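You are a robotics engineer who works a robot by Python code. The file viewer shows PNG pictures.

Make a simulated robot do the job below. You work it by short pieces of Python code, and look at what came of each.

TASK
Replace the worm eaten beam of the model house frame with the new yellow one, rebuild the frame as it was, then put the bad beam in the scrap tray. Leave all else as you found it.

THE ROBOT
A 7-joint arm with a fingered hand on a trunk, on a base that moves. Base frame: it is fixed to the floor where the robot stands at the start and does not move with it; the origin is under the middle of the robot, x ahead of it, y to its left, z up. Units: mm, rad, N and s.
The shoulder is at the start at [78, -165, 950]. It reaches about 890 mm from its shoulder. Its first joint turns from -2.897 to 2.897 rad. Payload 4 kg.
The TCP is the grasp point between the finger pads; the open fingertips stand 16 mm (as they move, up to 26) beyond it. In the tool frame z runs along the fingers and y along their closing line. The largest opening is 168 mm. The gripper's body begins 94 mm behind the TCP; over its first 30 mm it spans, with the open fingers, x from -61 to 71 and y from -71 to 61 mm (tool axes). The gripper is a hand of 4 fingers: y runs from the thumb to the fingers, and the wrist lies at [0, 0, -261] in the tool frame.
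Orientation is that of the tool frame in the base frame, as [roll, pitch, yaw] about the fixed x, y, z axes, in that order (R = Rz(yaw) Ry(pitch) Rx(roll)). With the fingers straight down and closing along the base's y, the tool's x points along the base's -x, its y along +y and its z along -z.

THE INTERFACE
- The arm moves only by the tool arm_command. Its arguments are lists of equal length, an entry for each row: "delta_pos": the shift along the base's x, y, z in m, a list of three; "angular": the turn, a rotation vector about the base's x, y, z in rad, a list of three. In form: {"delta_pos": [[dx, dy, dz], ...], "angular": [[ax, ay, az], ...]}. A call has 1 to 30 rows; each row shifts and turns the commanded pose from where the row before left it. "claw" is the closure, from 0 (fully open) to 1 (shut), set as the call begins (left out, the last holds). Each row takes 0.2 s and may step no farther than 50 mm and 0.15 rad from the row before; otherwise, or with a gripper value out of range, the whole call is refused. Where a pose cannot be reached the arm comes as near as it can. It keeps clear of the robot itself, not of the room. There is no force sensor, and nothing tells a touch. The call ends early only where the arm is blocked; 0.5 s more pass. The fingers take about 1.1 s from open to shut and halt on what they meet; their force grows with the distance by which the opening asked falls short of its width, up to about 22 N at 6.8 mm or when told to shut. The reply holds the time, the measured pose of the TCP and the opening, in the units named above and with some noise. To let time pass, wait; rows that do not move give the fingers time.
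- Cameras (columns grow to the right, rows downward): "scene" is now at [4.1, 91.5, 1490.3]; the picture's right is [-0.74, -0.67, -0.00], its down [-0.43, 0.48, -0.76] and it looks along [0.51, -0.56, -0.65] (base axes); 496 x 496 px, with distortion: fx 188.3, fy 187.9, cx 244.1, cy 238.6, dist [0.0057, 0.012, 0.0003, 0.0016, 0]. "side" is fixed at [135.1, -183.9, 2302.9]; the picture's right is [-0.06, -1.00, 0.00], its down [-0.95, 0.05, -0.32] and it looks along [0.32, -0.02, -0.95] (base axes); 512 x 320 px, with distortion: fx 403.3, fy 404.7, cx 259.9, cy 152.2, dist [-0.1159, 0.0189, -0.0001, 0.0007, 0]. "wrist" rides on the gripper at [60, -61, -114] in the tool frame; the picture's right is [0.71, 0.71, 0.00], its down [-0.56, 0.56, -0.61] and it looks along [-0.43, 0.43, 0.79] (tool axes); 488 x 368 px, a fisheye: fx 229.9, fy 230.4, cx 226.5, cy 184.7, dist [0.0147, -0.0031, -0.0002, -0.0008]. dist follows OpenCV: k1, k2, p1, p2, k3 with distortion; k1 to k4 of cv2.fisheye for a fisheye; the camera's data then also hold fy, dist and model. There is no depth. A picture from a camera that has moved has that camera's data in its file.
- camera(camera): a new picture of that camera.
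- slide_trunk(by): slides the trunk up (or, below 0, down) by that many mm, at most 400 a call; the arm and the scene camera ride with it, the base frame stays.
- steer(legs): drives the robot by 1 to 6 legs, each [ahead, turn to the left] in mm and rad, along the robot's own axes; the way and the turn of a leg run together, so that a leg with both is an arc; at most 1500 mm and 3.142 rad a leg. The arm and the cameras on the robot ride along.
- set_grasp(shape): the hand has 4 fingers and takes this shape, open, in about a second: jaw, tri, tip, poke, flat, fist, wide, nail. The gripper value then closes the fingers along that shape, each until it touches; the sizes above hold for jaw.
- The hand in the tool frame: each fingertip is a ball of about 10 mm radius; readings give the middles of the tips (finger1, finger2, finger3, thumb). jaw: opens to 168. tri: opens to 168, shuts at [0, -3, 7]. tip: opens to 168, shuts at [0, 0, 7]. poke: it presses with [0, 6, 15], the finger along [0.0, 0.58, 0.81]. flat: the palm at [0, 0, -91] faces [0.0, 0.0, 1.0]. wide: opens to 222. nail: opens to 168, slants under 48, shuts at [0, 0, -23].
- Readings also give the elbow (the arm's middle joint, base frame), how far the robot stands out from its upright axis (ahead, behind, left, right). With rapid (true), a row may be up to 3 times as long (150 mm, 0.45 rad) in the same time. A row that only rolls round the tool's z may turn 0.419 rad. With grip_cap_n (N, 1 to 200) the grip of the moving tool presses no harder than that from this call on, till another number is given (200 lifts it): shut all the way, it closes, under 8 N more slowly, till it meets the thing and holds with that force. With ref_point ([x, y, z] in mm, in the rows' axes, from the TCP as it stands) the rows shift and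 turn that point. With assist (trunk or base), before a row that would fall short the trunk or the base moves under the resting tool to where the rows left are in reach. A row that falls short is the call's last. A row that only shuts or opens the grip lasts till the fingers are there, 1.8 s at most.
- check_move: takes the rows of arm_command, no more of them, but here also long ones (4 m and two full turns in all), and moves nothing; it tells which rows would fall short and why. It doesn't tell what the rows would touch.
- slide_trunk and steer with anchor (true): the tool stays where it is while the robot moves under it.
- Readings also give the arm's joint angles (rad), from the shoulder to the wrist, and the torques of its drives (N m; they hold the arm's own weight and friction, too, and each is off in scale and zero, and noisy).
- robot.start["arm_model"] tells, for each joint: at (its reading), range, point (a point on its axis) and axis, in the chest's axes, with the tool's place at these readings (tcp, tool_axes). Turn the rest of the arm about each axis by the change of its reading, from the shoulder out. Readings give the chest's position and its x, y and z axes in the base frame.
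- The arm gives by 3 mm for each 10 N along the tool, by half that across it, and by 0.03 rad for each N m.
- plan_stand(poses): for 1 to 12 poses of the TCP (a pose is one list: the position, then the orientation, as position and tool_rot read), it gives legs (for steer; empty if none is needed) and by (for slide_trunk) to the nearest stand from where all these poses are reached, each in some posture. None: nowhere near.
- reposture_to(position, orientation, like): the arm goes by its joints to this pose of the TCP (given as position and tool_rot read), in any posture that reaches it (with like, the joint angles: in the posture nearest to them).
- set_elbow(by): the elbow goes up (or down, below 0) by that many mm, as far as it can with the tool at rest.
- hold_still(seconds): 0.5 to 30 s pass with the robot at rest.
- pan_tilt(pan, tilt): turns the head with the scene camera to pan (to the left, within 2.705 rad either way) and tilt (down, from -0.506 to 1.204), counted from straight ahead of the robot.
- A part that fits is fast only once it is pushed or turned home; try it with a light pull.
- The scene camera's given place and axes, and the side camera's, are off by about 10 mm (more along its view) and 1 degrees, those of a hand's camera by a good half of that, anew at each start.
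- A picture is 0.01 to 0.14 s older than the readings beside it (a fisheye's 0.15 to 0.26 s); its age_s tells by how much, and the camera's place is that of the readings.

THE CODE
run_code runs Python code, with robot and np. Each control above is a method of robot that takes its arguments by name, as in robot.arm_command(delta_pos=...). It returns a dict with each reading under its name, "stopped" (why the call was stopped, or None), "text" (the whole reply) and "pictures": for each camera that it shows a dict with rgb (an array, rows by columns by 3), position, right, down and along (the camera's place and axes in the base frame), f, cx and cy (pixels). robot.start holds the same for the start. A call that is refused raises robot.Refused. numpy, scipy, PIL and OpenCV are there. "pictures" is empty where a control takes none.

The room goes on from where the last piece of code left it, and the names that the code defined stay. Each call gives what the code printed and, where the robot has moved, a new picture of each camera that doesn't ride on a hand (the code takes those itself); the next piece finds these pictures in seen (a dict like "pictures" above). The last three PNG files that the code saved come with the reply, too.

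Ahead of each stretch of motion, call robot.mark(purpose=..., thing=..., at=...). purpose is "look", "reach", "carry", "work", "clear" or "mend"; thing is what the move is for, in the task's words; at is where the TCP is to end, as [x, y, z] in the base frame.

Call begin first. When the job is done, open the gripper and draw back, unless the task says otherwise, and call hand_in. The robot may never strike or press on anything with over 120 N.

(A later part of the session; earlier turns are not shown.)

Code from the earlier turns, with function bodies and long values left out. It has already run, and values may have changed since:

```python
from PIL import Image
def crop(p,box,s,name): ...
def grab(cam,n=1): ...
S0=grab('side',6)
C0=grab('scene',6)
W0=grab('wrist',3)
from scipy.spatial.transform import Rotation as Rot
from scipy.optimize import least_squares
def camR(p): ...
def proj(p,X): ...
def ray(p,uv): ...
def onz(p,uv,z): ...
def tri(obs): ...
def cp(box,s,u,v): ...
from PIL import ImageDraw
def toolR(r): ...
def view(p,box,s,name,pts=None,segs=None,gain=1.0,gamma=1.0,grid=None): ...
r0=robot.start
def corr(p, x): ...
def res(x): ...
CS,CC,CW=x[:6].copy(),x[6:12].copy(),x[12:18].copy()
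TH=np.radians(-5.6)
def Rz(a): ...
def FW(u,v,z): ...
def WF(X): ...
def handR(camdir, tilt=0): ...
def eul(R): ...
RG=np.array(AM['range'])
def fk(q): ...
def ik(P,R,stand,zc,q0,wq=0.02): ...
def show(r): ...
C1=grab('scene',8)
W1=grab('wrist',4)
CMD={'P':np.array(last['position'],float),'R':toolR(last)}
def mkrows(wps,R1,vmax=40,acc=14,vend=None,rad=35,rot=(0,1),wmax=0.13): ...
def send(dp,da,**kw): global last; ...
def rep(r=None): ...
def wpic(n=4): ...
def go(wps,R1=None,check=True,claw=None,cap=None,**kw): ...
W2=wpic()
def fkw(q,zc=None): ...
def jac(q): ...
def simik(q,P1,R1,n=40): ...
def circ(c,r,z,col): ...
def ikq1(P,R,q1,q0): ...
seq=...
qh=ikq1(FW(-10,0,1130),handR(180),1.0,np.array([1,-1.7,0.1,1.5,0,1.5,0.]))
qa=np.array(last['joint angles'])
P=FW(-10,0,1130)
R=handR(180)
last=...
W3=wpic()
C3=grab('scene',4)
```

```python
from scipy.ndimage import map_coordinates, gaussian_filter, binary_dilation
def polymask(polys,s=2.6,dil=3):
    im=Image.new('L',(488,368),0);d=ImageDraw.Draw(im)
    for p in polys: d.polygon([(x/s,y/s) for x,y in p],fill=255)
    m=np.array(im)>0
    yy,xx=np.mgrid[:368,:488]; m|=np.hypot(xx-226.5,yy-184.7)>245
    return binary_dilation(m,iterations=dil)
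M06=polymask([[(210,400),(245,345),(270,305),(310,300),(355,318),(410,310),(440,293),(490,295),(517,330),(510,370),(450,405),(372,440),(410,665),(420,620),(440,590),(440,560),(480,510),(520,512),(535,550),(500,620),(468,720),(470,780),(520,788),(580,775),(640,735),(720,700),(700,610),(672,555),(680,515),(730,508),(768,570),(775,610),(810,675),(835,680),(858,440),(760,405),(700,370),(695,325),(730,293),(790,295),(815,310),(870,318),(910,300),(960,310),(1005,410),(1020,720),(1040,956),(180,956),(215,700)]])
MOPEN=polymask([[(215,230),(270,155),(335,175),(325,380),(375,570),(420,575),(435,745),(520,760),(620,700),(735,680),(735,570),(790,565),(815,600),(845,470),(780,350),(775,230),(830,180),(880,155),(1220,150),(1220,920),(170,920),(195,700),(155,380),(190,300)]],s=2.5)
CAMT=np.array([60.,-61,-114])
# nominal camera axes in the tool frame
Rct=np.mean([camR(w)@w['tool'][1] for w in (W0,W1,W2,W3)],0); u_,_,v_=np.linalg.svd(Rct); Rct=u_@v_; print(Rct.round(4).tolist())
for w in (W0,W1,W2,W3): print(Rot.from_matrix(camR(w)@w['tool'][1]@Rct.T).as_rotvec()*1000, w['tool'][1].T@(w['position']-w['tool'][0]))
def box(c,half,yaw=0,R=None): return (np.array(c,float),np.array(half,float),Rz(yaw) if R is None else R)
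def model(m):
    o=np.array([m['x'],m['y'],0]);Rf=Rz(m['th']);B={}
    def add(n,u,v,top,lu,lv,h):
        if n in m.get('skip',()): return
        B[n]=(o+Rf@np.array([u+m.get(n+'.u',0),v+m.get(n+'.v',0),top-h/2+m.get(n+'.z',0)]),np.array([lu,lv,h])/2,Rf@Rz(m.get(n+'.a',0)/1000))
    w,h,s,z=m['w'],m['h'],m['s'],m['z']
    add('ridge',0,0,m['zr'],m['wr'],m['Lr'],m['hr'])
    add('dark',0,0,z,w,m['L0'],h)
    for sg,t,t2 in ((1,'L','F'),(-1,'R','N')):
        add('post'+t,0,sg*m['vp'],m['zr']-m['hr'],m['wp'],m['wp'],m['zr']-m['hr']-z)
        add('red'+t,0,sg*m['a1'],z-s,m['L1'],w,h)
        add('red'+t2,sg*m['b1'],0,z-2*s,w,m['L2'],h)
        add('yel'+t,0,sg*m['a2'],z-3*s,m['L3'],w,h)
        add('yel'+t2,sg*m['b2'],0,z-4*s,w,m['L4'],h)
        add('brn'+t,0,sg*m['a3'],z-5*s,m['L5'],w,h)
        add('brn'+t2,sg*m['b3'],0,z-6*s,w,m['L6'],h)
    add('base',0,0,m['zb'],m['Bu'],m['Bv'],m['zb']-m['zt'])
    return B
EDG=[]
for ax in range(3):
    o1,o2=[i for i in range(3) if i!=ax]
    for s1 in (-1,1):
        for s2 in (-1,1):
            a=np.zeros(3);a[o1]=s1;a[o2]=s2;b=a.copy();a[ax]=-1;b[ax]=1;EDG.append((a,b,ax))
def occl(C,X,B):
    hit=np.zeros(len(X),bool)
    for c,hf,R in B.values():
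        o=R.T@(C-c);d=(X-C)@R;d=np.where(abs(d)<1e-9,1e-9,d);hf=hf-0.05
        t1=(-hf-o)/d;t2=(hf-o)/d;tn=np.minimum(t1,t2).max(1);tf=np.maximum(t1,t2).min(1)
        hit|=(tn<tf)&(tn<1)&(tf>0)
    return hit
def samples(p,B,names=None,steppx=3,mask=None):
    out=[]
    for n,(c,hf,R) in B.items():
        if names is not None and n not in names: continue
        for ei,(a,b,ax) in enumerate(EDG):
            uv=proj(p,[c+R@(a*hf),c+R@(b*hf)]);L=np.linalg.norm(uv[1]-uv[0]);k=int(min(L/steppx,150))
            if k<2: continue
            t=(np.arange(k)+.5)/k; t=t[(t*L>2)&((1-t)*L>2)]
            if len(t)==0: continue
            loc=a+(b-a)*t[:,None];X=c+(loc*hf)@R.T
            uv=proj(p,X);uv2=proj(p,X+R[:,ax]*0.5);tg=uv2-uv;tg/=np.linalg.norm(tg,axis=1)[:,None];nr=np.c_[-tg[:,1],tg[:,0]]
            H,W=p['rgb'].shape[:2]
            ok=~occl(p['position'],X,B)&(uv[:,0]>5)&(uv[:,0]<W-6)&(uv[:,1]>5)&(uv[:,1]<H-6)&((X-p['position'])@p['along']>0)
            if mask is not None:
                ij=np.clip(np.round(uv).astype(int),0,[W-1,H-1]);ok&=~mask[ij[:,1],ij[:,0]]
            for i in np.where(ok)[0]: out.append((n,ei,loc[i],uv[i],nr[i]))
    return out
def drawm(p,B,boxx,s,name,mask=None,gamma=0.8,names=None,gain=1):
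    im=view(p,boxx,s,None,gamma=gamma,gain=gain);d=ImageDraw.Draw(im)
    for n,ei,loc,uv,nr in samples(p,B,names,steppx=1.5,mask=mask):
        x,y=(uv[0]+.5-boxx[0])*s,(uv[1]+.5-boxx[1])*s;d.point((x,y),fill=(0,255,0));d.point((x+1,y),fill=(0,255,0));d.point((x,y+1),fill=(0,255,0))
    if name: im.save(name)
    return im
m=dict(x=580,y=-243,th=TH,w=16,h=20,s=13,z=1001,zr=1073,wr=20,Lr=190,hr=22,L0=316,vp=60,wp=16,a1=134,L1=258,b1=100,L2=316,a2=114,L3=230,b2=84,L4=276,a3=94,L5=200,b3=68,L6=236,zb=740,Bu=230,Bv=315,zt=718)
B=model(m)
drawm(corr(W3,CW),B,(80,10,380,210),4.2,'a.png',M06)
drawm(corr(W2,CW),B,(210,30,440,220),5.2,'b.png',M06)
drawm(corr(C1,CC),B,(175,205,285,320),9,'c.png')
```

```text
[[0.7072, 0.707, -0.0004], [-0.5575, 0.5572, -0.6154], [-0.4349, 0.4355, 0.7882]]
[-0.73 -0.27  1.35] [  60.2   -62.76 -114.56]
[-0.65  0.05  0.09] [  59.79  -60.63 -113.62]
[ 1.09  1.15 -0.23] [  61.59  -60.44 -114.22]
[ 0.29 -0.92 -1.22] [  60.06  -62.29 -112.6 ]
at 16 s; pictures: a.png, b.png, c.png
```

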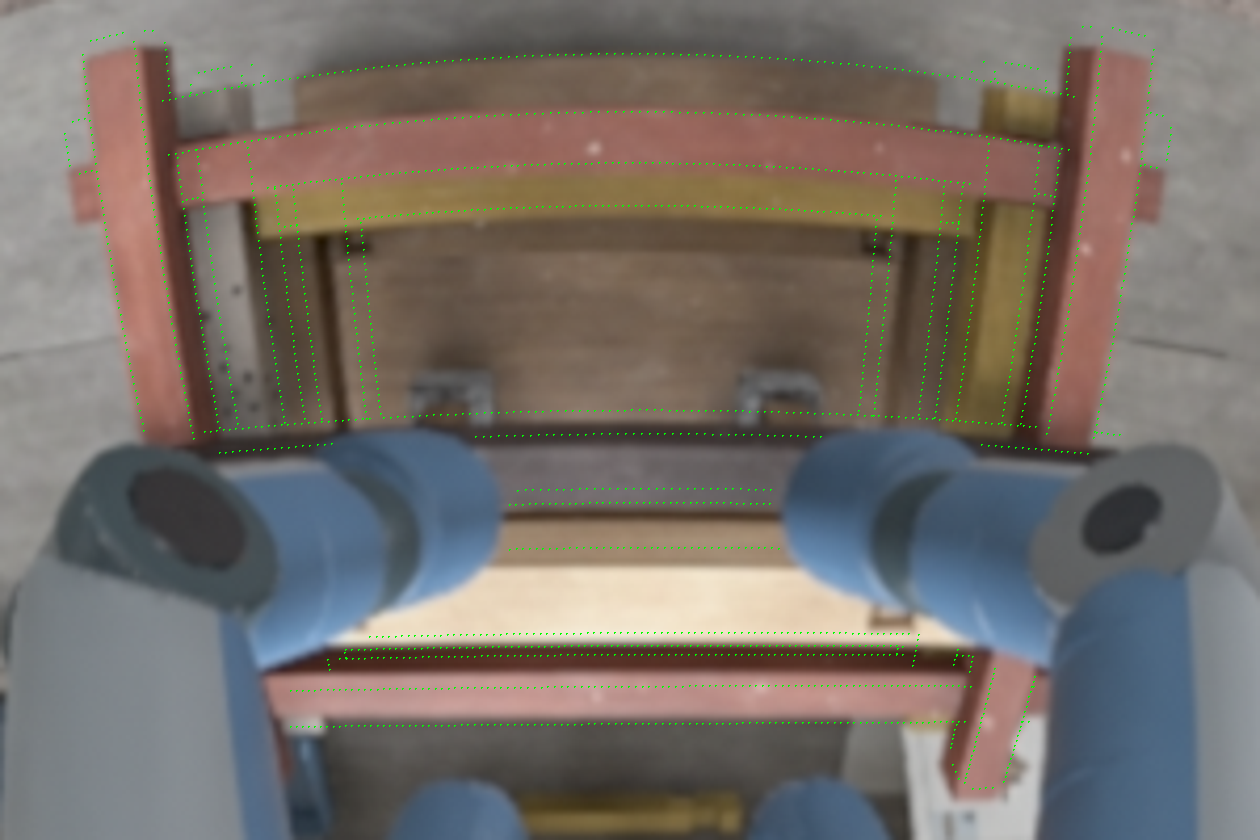

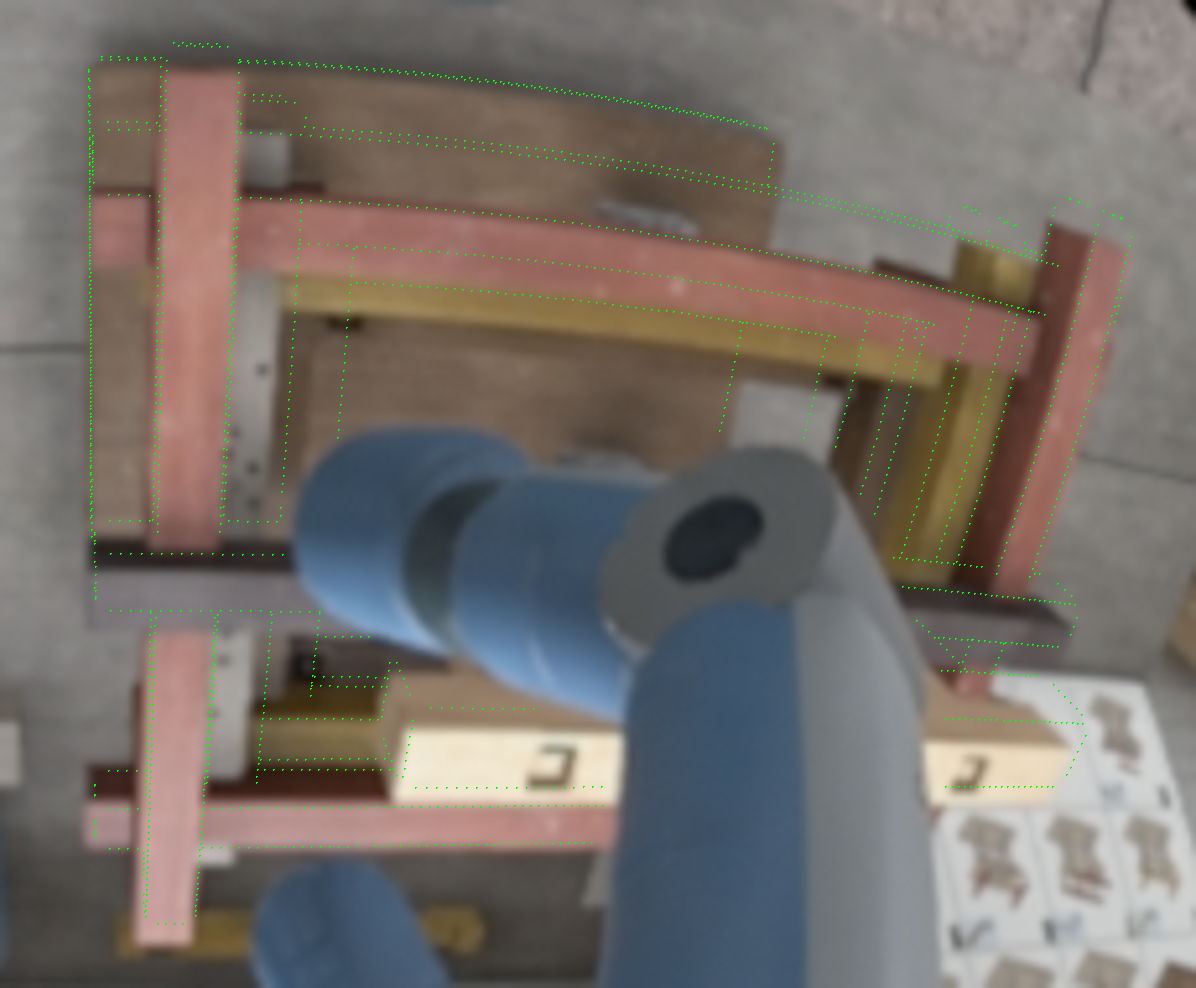

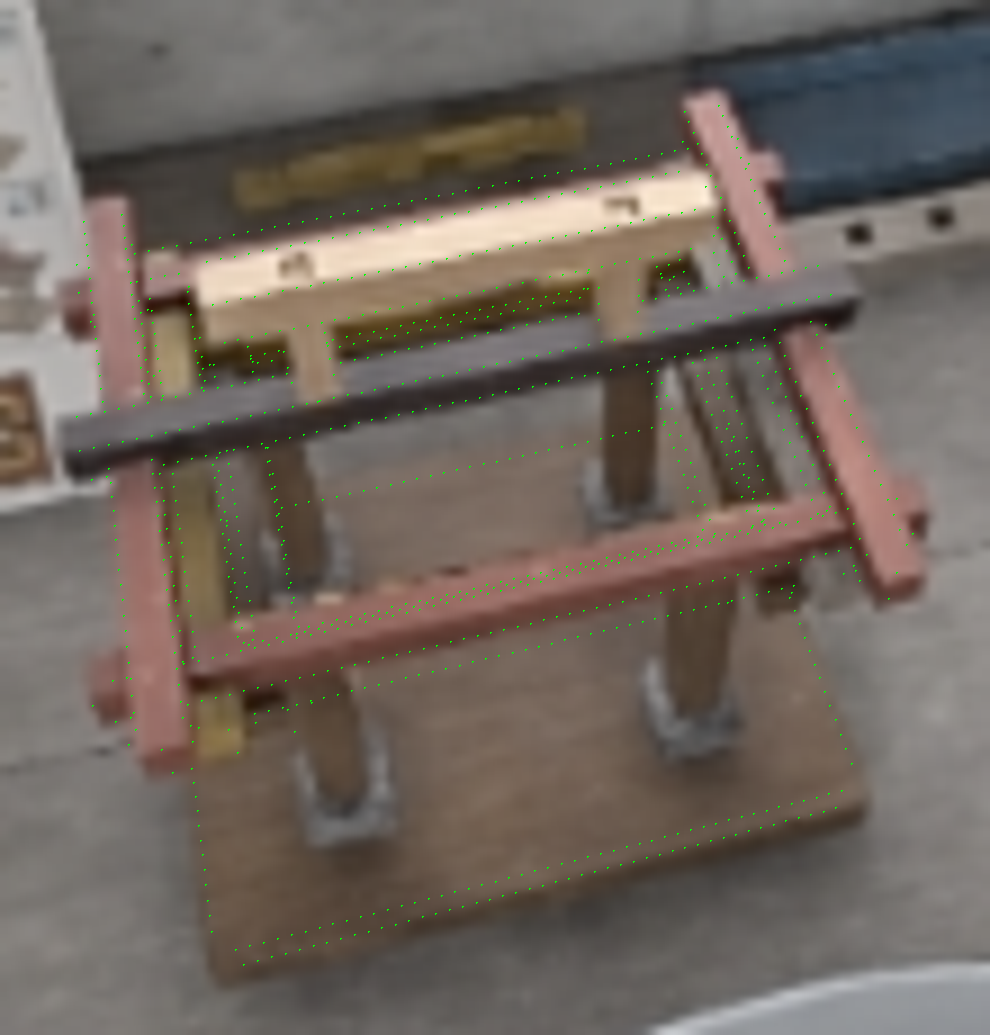

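```python
def wpose(w):
    # best tool pose for a wrist picture: mean of the TCP reading and the camera's own data
    R1=w['tool'][1];R2=camR(w).T@Rct
    R=Rot.from_matrix([R1,R2]).mean().as_matrix()
    P=0.5*(w['tool'][0]+w['position']-R@CAMT)
    return P,R
def wcam(w,cw,d=np.zeros(6),pose=None):
    P,R=pose or wpose(w);P=P+d[:3];R=Rot.from_rotvec(d[3:]).as_matrix()@R
    q=dict(w);q['position']=P+R@CAMT;q['right'],q['down'],q['along']=Rct@R.T
    return corr(q,cw)
def prep(p):
    if 'g' not in p:
        a=p['rgbf'] if 'rgbf' in p else p['rgb'].astype(float)
        p['g']=[a[...,c].copy() for c in range(3)]
    return p
def measure(p,S,rng,thr=2.5):
    if not S: return [],np.zeros((0,2)),np.zeros((0,2)),np.zeros(0)
    uv=np.array([s[3] for s in S]);nr=np.array([s[4] for s in S]);tg=np.c_[nr[:,1],-nr[:,0]]
    ts=np.arange(-rng-0.75,rng+0.76,0.25);prof=0
    for k in (-1,0,1):
        Q=uv[:,None]+nr[:,None]*ts[None,:,None]+tg[:,None]*k
        prof=prof+np.stack([map_coordinates(g,[Q[...,1],Q[...,0]],order=3 if k==0 else 1,mode='nearest') for g in p['g']],-1)/3
    G=np.linalg.norm(prof[:,4:]-prof[:,:-4],axis=-1)/np.sqrt(3);tt=ts[2:-2]
    pk=(G[:,1:-1]>=G[:,:-2])&(G[:,1:-1]>G[:,2:]);sc=np.where(pk,G[:,1:-1]*np.exp(-0.5*(tt[1:-1]/(rng*0.7))**2),0)
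    j=sc.argmax(1)+1;i=np.arange(len(S));g0,g1,g2=G[i,j-1],G[i,j],G[i,j+1]
    off=tt[j]+0.25*0.5*(g0-g2)/np.minimum(g0-2*g1+g2,-1e-6)
    ok=(sc.max(1)>0)&(g1>thr)
    return [s for s,o in zip(S,ok) if o],(uv+nr*off[:,None])[ok],nr[ok],np.minimum(g1[ok]/10,1)
def fit(m,free,views,camfn,rngs=(4,3,2,1.5,1.5),prior=None,modelfn=None,verbose=True):
    # views: (picture, mask, sigma_px, names); free: {name:(prior mean or None, sigma)}
    modelfn=modelfn or model; m=dict(m);keys=list(free);mu=np.array([m.get(k,0) if free[k][0] is None else free[k][0] for k in keys]);sg=np.array([free[k][1] for k in keys])
    for k in keys: m.setdefault(k,0.)
    for rng in rngs:
        B=modelfn(m);D=[]
        for vi,(p,mask,sig,names) in enumerate(views):
            prep(p);c=camfn(m,vi,p);S=samples(c,B,names,mask=mask)
            S,uv,nr,wt=measure(p,S,rng if p['model']=='fisheye' else min(rng,2.0)*0.8)
            D.append((np.array([s[0] for s in S]),np.array([s[2] for s in S]).reshape(-1,3),uv,nr,wt/sig))
        def f(x,split=False):
            mm=dict(m);mm.update(zip(keys,x));B=modelfn(mm);o=[]
            for vi,(ns,loc,uv,nr,wt) in enumerate(D):
                X=np.zeros((len(ns),3))
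                for n,(c,hf,R) in B.items():
                    k=ns==n;X[k]=c+(loc[k]*hf)@R.T
                e=((proj(camfn(mm,vi,views[vi][0]),X)-uv)*nr).sum(1) if len(ns) else np.zeros(0)
                o.append(e if split else e*wt)
            return o if split else np.concatenate(o)
        x=np.array([m[k] for k in keys],float)
        for it in range(2):
            r=f(x);J=np.stack([(f(x+np.eye(len(x))[i]*sg[i]*1e-3)-r)/1e-3 for i in range(len(x))],1)
            dx=np.zeros(len(x))
            for it2 in range(6):
                rr=r+J@dx;w=1/(1+(rr/(0.5*rng/1.5))**2)
                H=J.T@(J*w[:,None])+np.eye(len(x));dx=-np.linalg.solve(H,J.T@(w*r)+(x-mu)/sg)
            x=x+dx*sg
        m.update(zip(keys,x))
    sd=np.sqrt(np.diag(np.linalg.inv(H)))*sg
    if verbose:
        print(' '.join('%s=%.2f(%.2f)'%(k,m[k]*(1000 if sg[i]<0.1 else 1),sd[i]*(1000 if sg[i]<0.1 else 1)) for i,k in enumerate(keys)))
        print('n, median |e|:',[(len(e),round(float(np.median(abs(e))),2) if len(e) else 0) for e in f(x,True)])
    return m
def vec(m,pre): return np.array([m.get(pre+str(i),0.) for i in range(6)])
def camfn(m,vi,p):
    if p['model']=='fisheye': return wcam(p,vec(m,'cw'),vec(m,'d%s_'%p['id']))
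    if p['f']>300: return corr(p,vec(m,'cs'))
    return corr(corr(p,vec(m,'cc')),vec(m,'d%s_'%p['id']))
for i,p in enumerate((W0,W1,W2,W3)): p['id']='W%d'%i
C0['id']='C0';C1['id']='C1'
m.update(x=584,b1=89,b2=76,b3=62,a2=117,a3=100,L1=252,L3=214,L5=180,w=17,s=12,h=18,z=1001,zr=1070)
for i in range(6): m['cw%d'%i]=CW[i];m['cs%d'%i]=CS[i];m['cc%d'%i]=CC[i]
def pri(pre,a,b,zero=True): return {pre+str(i):(0 if zero else None,a if i<3 else b) for i in range(6)}
geo={k:(None,6) for k in 'x y z zr Lr L0 vp a1 L1 b1 L2 a2 L3 b2 L4 a3 L5 b3 L6 zb Bu Bv zt'.split()};geo.update({k:(None,2) for k in 'w h s wr hr wp'.split()});geo['th']=(None,0.02)
free=dict(geo);free.update(pri('cw',4,0.007));free.update(pri('cs',10,0.017));free.update(pri('cc',10,0.017))
for i in ('W1','W2','W3','C0','C1'): free.update(pri('d%s_'%i,0.5,0.0008))
views=[(W1,MOPEN,1.,None),(W2,M06,1.,None),(W3,M06,1.,None),(C0,None,1.,None),(C1,None,1.,None),(S0,None,1.,None)]
import time;t=time.time()
m1=fit(m,free,views,camfn,rngs=(4,4,3,3,2,2,1.5));print(time.time()-t)
B=model(m1)
drawm(camfn(m1,0,W3),B,(80,10,380,210),4.2,'a.png',M06)
drawm(camfn(m1,0,W2),B,(210,30,440,220),5.2,'b.png',M06)
drawm(camfn(m1,0,C1),B,(175,205,285,320),9,'c.png')
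```

```text
x=582.08(1.32) y=-249.30(1.44) z=994.35(2.25) zr=1065.94(2.25) Lr=189.78(1.22) L0=320.21(2.00) vp=60.14(0.91) a1=134.50(0.36) L1=259.37(1.04) b1=89.75(0.25) L2=318.41(1.30) a2=119.68(0.35) L3=228.91(1.12) b2=74.66(0.25) L4=276.00(6.00) a3=104.82(0.35) L5=180.00(6.00) b3=60.17(0.26) L6=236.00(6.00) zb=741.44(2.47) Bu=245.73(0.91) Bv=320.41(0.97) zt=740.99(2.55) w=18.01(0.12) h=20.41(0.28) s=12.01(0.09) wr=18.53(0.24) hr=22.74(0.54) wp=16.33(1.00) th=-99.36(2.40) cw0=-7.06(1.58) cw1=-2.82(1.81) cw2=-0.47(2.04) cw3=10.82(1.43) cw4=2.26(1.77) cw5=-0.83(2.05) cs0=3.52(6.42) cs1=3.84(4.21) cs2=18.17(4.52) cs3=7.07(2.84) cs4=8.39(4.49) cs5=-7.28(3.25) cc0=9.40(3.24) cc1=0.02(2.75) cc2=2.93(2.91) cc3=-0.65(2.80) cc4=20.94(3.71) cc5=1.24(2.59) dW1_0=0.19(0.49) dW1_1=0.05(0.49) dW1_2=0.25(0.47) dW1_3=0.29(0.77) dW1_4=-0.20(0.77) dW1_5=-0.21(0.78) dW2_0=-0.49(0.40) dW2_1=-0.12(0.40) dW2_2=-0.12(0.38) dW2_3=-0.14(0.74) dW2_4=1.38(0.73) dW2_5=0.51(0.70) dW3_0=0.27(0.42) dW3_1=0.11(0.42) dW3_2=-0.15(0.40) dW3_3=0.14(0.76) dW3_4=-0.91(0.72) dW3_5=-0.24(0.70) dC0_0=-0.03(0.48) dC0_1=0.10(0.48) dC0_2=-0.06(0.49) dC0_3=-0.33(0.74) dC0_4=-0.12(0.75) dC0_5=0.00(0.79) dC1_0=0.05(0.48) dC1_1=-0.10(0.48) dC1_2=0.07(0.49) dC1_3=0.33(0.74) dC1_4=0.17(0.75) dC1_5=-0.00(0.79)
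n, median |e|: [(351, 0.22), (870, 0.23), (1013, 0.18), (381, 0.12), (502, 0.18), (568, 0.21)]
16.61120319366455
at 16 s; pictures: a.png, b.png, c.png
```

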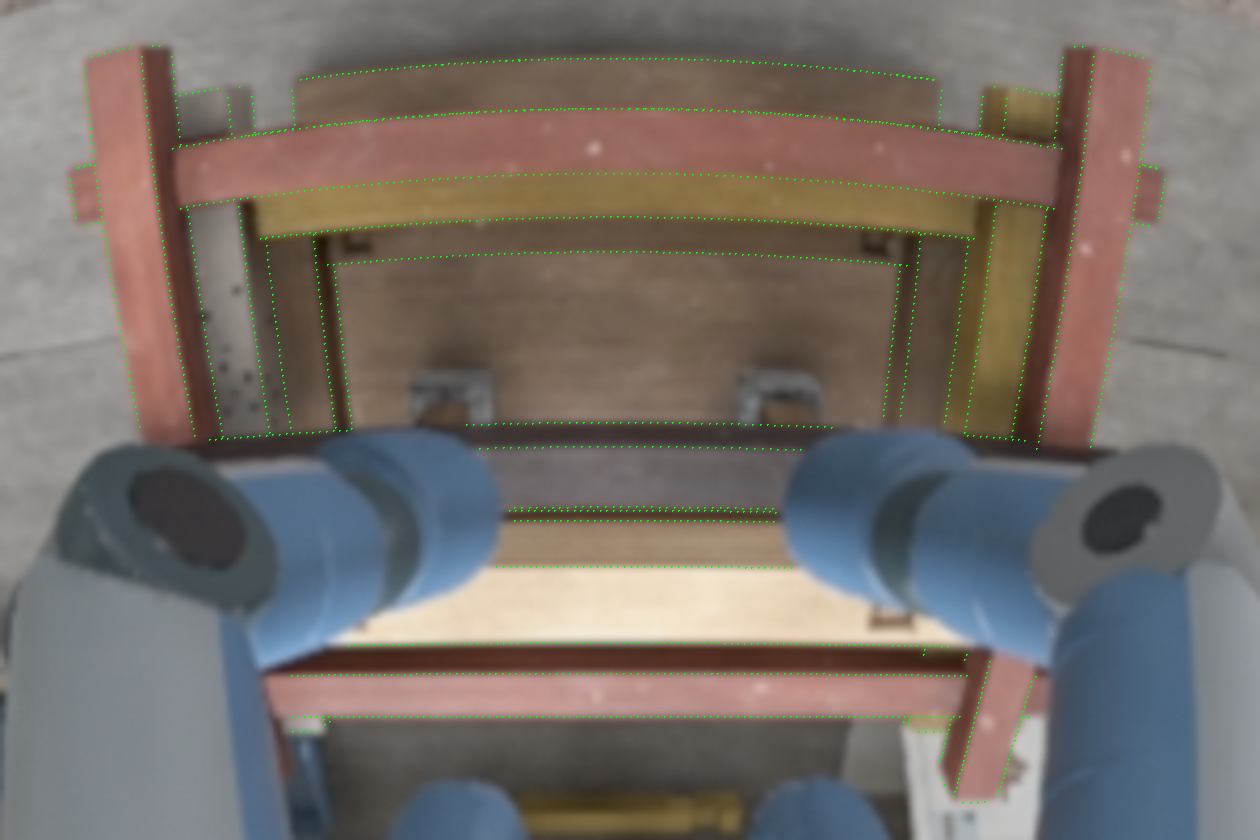

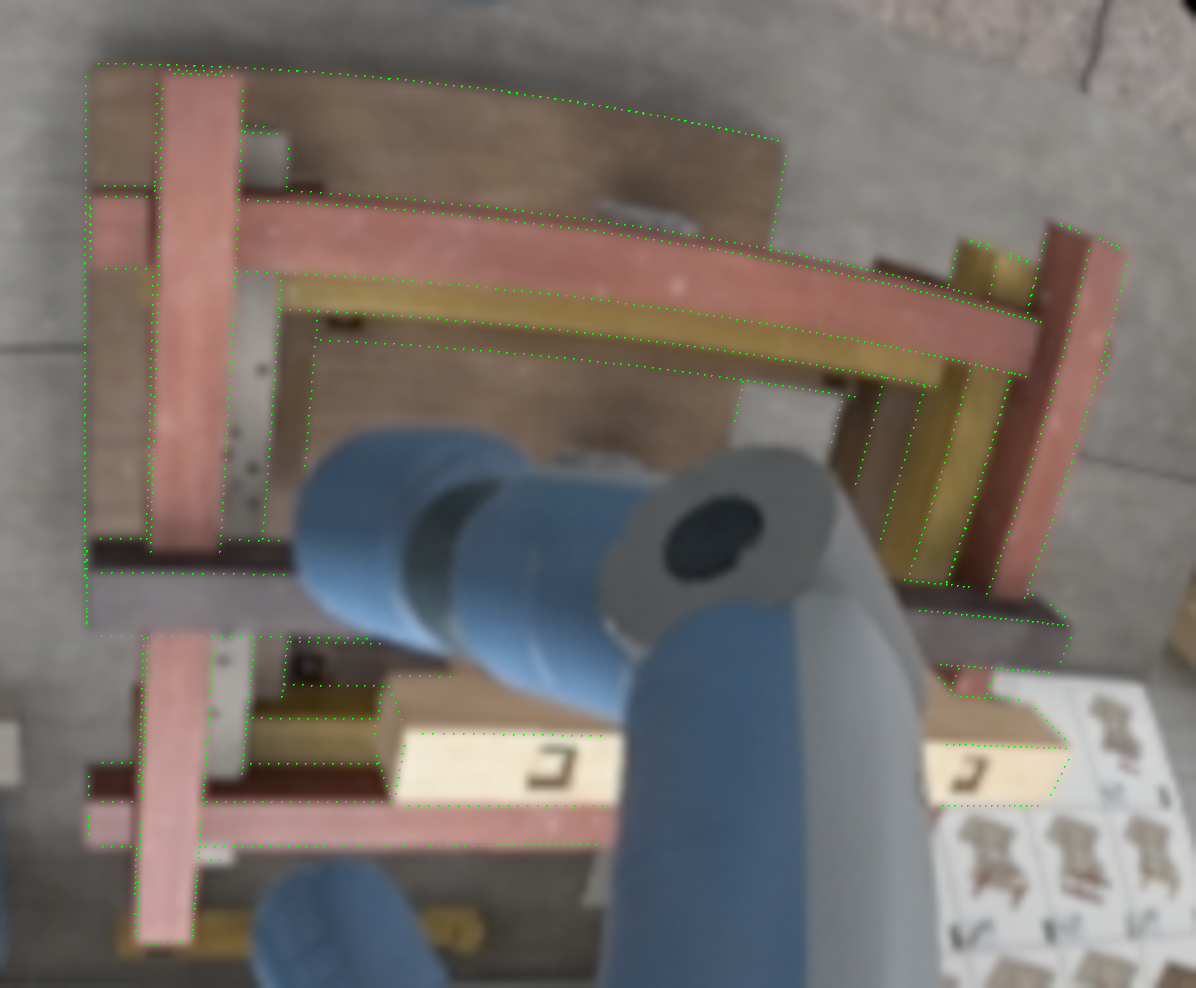

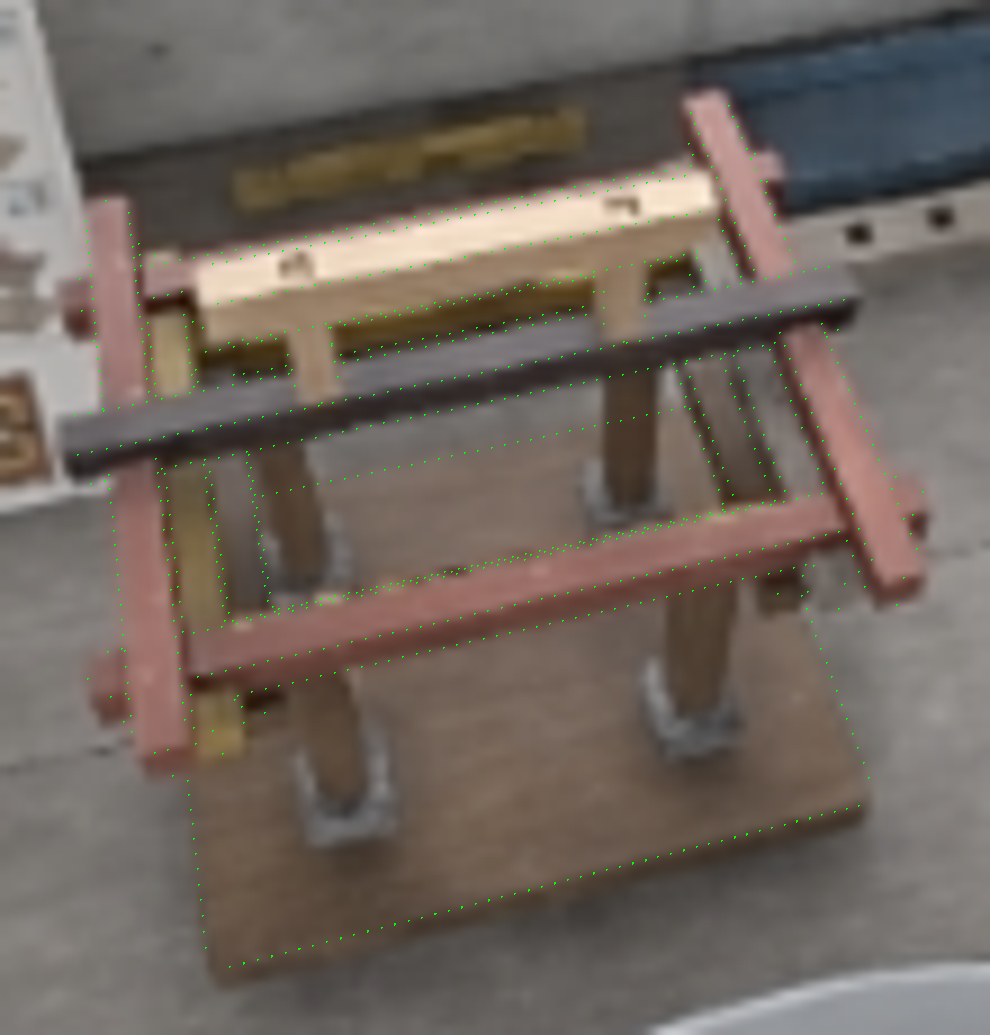

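```python
def tipcirc(c,w,rad=10):
    P,R=wpose(w);out=[]
    for t in w['tips']:
        X=P+R@t;d=X-c['position'];d/=np.linalg.norm(d);a=np.cross(d,[0,1,0.3]);a/=np.linalg.norm(a);b=np.cross(d,a)
        an=np.linspace(0,2*np.pi,25);Q=X+rad*(np.cos(an)[:,None]*a+np.sin(an)[:,None]*b);out+=[(Q[i],Q[i+1]) for i in range(24)]
    return out
W1['tips']=np.array(r0['fingertips']);W0['tips']=W1['tips']
c=wcam(W3,vec(m1,'cw'));view(c,(140,100,330,250),6.5,'a.png',segs=tipcirc(c,W3),gamma=0.7)
c=wcam(W1,vec(m1,'cw'));view(c,(70,50,390,280),4,'b.png',segs=tipcirc(c,W1),gamma=0.7)
```

```text
at 16 s; pictures: a.png, b.png
```

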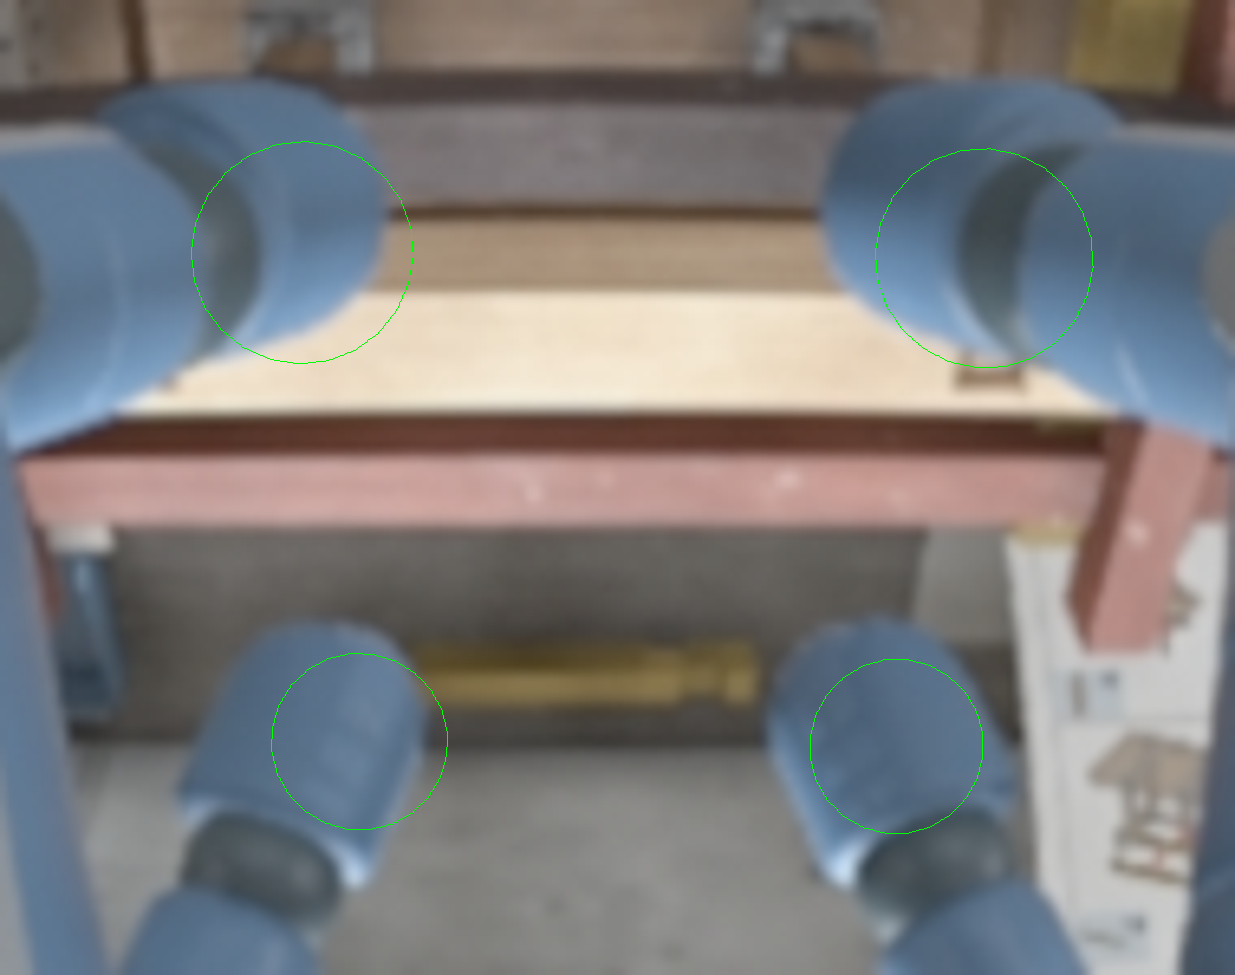

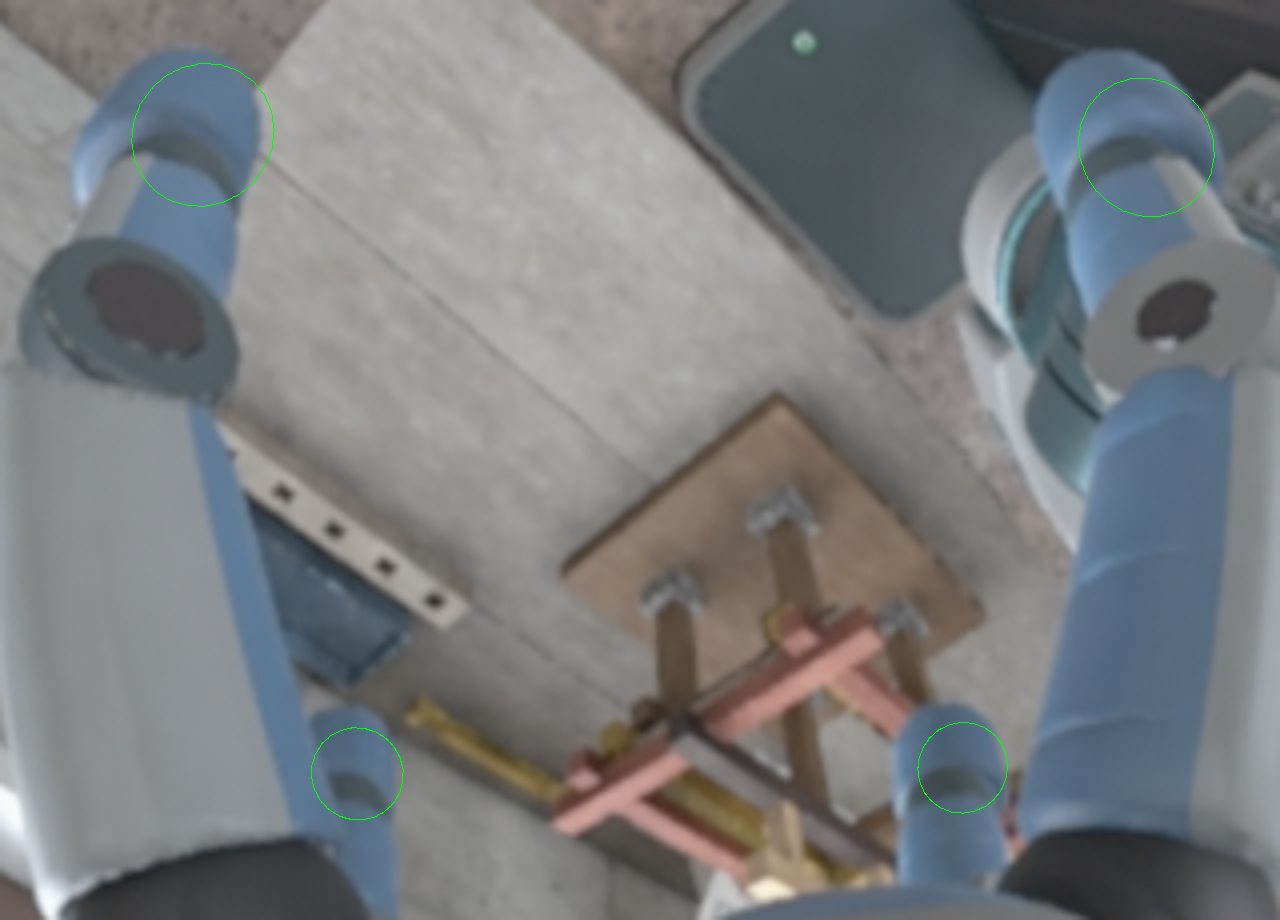

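```python
import inspect
src_extra=None
def fit(m,free,views,camfn,rngs=(4,3,2,1.5,1.5),extra=None,modelfn=None,verbose=True,showk=None):
    modelfn=modelfn or model; m=dict(m);keys=list(free);mu=np.array([m.get(k,0) if free[k][0] is None else free[k][0] for k in keys]);sg=np.array([free[k][1] for k in keys])
    for k in keys: m.setdefault(k,0.)
    for rng in rngs:
        D=[]
        for vi,(p,mask,sig,names) in enumerate(views):
            B=modelfn(m,p);prep(p);c=camfn(m,vi,p);S=samples(c,B,names,mask=mask)
            S,uv,nr,wt=measure(p,S,rng if p['model']=='fisheye' else min(rng,2.0)*0.8)
            ns=np.array([s[0] for s in S]);D.append(({n:np.where(ns==n)[0] for n in set(ns)},np.array([s[2] for s in S]).reshape(-1,3),uv,nr,wt/sig))
        def f(x,split=False):
            mm=dict(m);mm.update(zip(keys,x));o=[]
            for vi,(ns,loc,uv,nr,wt) in enumerate(D):
                B=modelfn(mm,views[vi][0]);X=np.zeros((len(loc),3))
                for n,k in ns.items():
                    c,hf,R=B[n];X[k]=c+(loc[k]*hf)@R.T
                e=((proj(camfn(mm,vi,views[vi][0]),X)-uv)*nr).sum(1) if len(loc) else np.zeros(0)
                o.append(e if split else e*wt)
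            if extra: o.append(extra(mm))
            return o if split else np.concatenate(o)
        x=np.array([m[k] for k in keys],float);ne=len(extra(m)) if extra else 0
        r=f(x);J=np.stack([(f(x+np.eye(len(x))[i]*sg[i]*1e-3)-r)/1e-3 for i in range(len(x))],1)
        for it in range(2):
            if it: r=f(x)
            dx=np.zeros(len(x))
            for it2 in range(6):
                rr=r+J@dx;w=1/(1+(rr/(0.5*rng/1.5))**2)
                if ne: w[-ne:]=1/np.sqrt(1+(rr[-ne:]/2)**2)
                H=J.T@(J*w[:,None])+np.eye(len(x));dx=-np.linalg.solve(H,J.T@(w*r)+(x-mu)/sg)
            x=x+dx*sg
        m.update(zip(keys,x))
    sd=np.sqrt(np.diag(np.linalg.inv(H)))*sg
    if verbose:
        print(' '.join('%s=%.2f(%.2f)'%(k,m[k]*(1000 if sg[i]<0.1 else 1),sd[i]*(1000 if sg[i]<0.1 else 1)) for i,k in enumerate(keys) if (not k.startswith('dW') and not k.startswith('dC')) or showk))
        print('n, median |e|:',[(len(e),round(float(np.median(abs(e))),2) if len(e) else 0) for e in f(x,True)])
    return m
_model0=model
def model(m,p=None):
    B=_model0(m);Rf=Rz(m['th']);o=np.array([m['x'],m['y'],0])
    def add(n,u,v,top,lu,lv,h): B[n]=(o+Rf@np.array([u,v,top-h/2]),np.array([lu,lv,h])/2,Rf@Rz(m.get(n+'.a',0)/1000))
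    add('table',m['tu'],m['tv'],m['zt'],m['Tu'],m['Tv'],0.2)
    add('rack',m['ku'],m['kv'],m['zt']+m['Kh'],m['Ku'],m['Kv'],m['Kh'])
    if 'new' not in m.get('skip',()): add('new',m['nu'],m['nv'],m['zt']+20,18,230,20)
    return B
tipobs=[]
def addtips(w,box,s,D,st):
    for fi,ps in D.items():
        for uv in ps: tipobs.append((ray(dict(w,position=np.zeros(3),right=np.array([1.,0,0]),down=np.array([0,1.,0]),along=np.array([0,0,1.])),cp(box,s,*uv)),fi,st))
addtips(W3,(140,100),6.5,{3:[(270,80),(330,103),(372,148),(389,205),(378,268),(345,305)],0:[(935,82),(875,105),(835,155),(822,205),(835,265),(870,305)],2:[(262,648),(290,625),(335,620),(385,632),(418,670),(430,715)],1:[(950,640),(915,622),(870,618),(820,630),(785,665),(768,715)]},0)
addtips(W1,(70,50),4,{3:[(130,72),(165,52),(205,48),(242,66),(260,105),(261,140)],0:[(1180,80),(1150,56),(1110,48),(1065,62),(1038,100),(1035,135)],2:[(313,718),(335,706),(360,705),(382,718),(390,745)],1:[(990,722),(970,706),(940,703),(912,714),(896,745)]},1)
UF=np.array([[1.,0,0],[0,1,0],[-1,0,0],[0,-1,0]])
def tipres(m):
    c=corr(dict(position=CAMT,right=Rct[0],down=Rct[1],along=Rct[2]),vec(m,'cw'));Rc=camR(c);o=[]
    for d,fi,st in tipobs:
        X=UF[fi]*([43.1,92.9][st]+m['tr%d'%st])+[0,0,6.9+m['tz%d'%st]]-c['position'];v=Rc.T@d
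        o.append((np.linalg.norm(np.cross(v,X))-m['rt'])/0.7)
    return np.array(o)
m2=dict(m1);m2.update(zb=738,zt=718,Bu=230,Bv=320,L5=200,L6=260,L4=290,tu=115,tv=3,Tu=628,Tv=1190,ku=228,kv=-358,Kh=25,Ku=40,Kv=330,nu=370,nv=-20,rt=11.5,tr0=0,tr1=0,tz0=0,tz1=0)
fr={k:(0,1.5) for k in ('tr0','tr1','tz0','tz1')};fr['rt']=(11,1.5);fr.update(pri('cw',4,0.007))
mt=fit(m2,fr,[],camfn,rngs=(2,2),extra=tipres)
B=model(m2)
drawm(camfn(m2,0,C1),B,(75,190,345,380),4.5,'a.png')
drawm(camfn(m2,0,W1),B,(120,10,330,290),4,'b.png',MOPEN)
drawm(camfn(m2,0,S0),B,(210,70,420,235),6,'c.png')
```

```text
tr0=0.92(0.65) tr1=-0.92(1.20) tz0=0.56(1.08) tz1=-0.51(1.08) rt=11.67(0.28) cw0=-2.66(0.72) cw1=-0.01(1.05) cw2=-0.46(2.03) cw3=8.77(4.53) cw4=-3.69(4.31) cw5=4.98(2.66)
n, median |e|: [(46, 0.41)]
at 16 s; pictures: a.png, b.png, c.png
```

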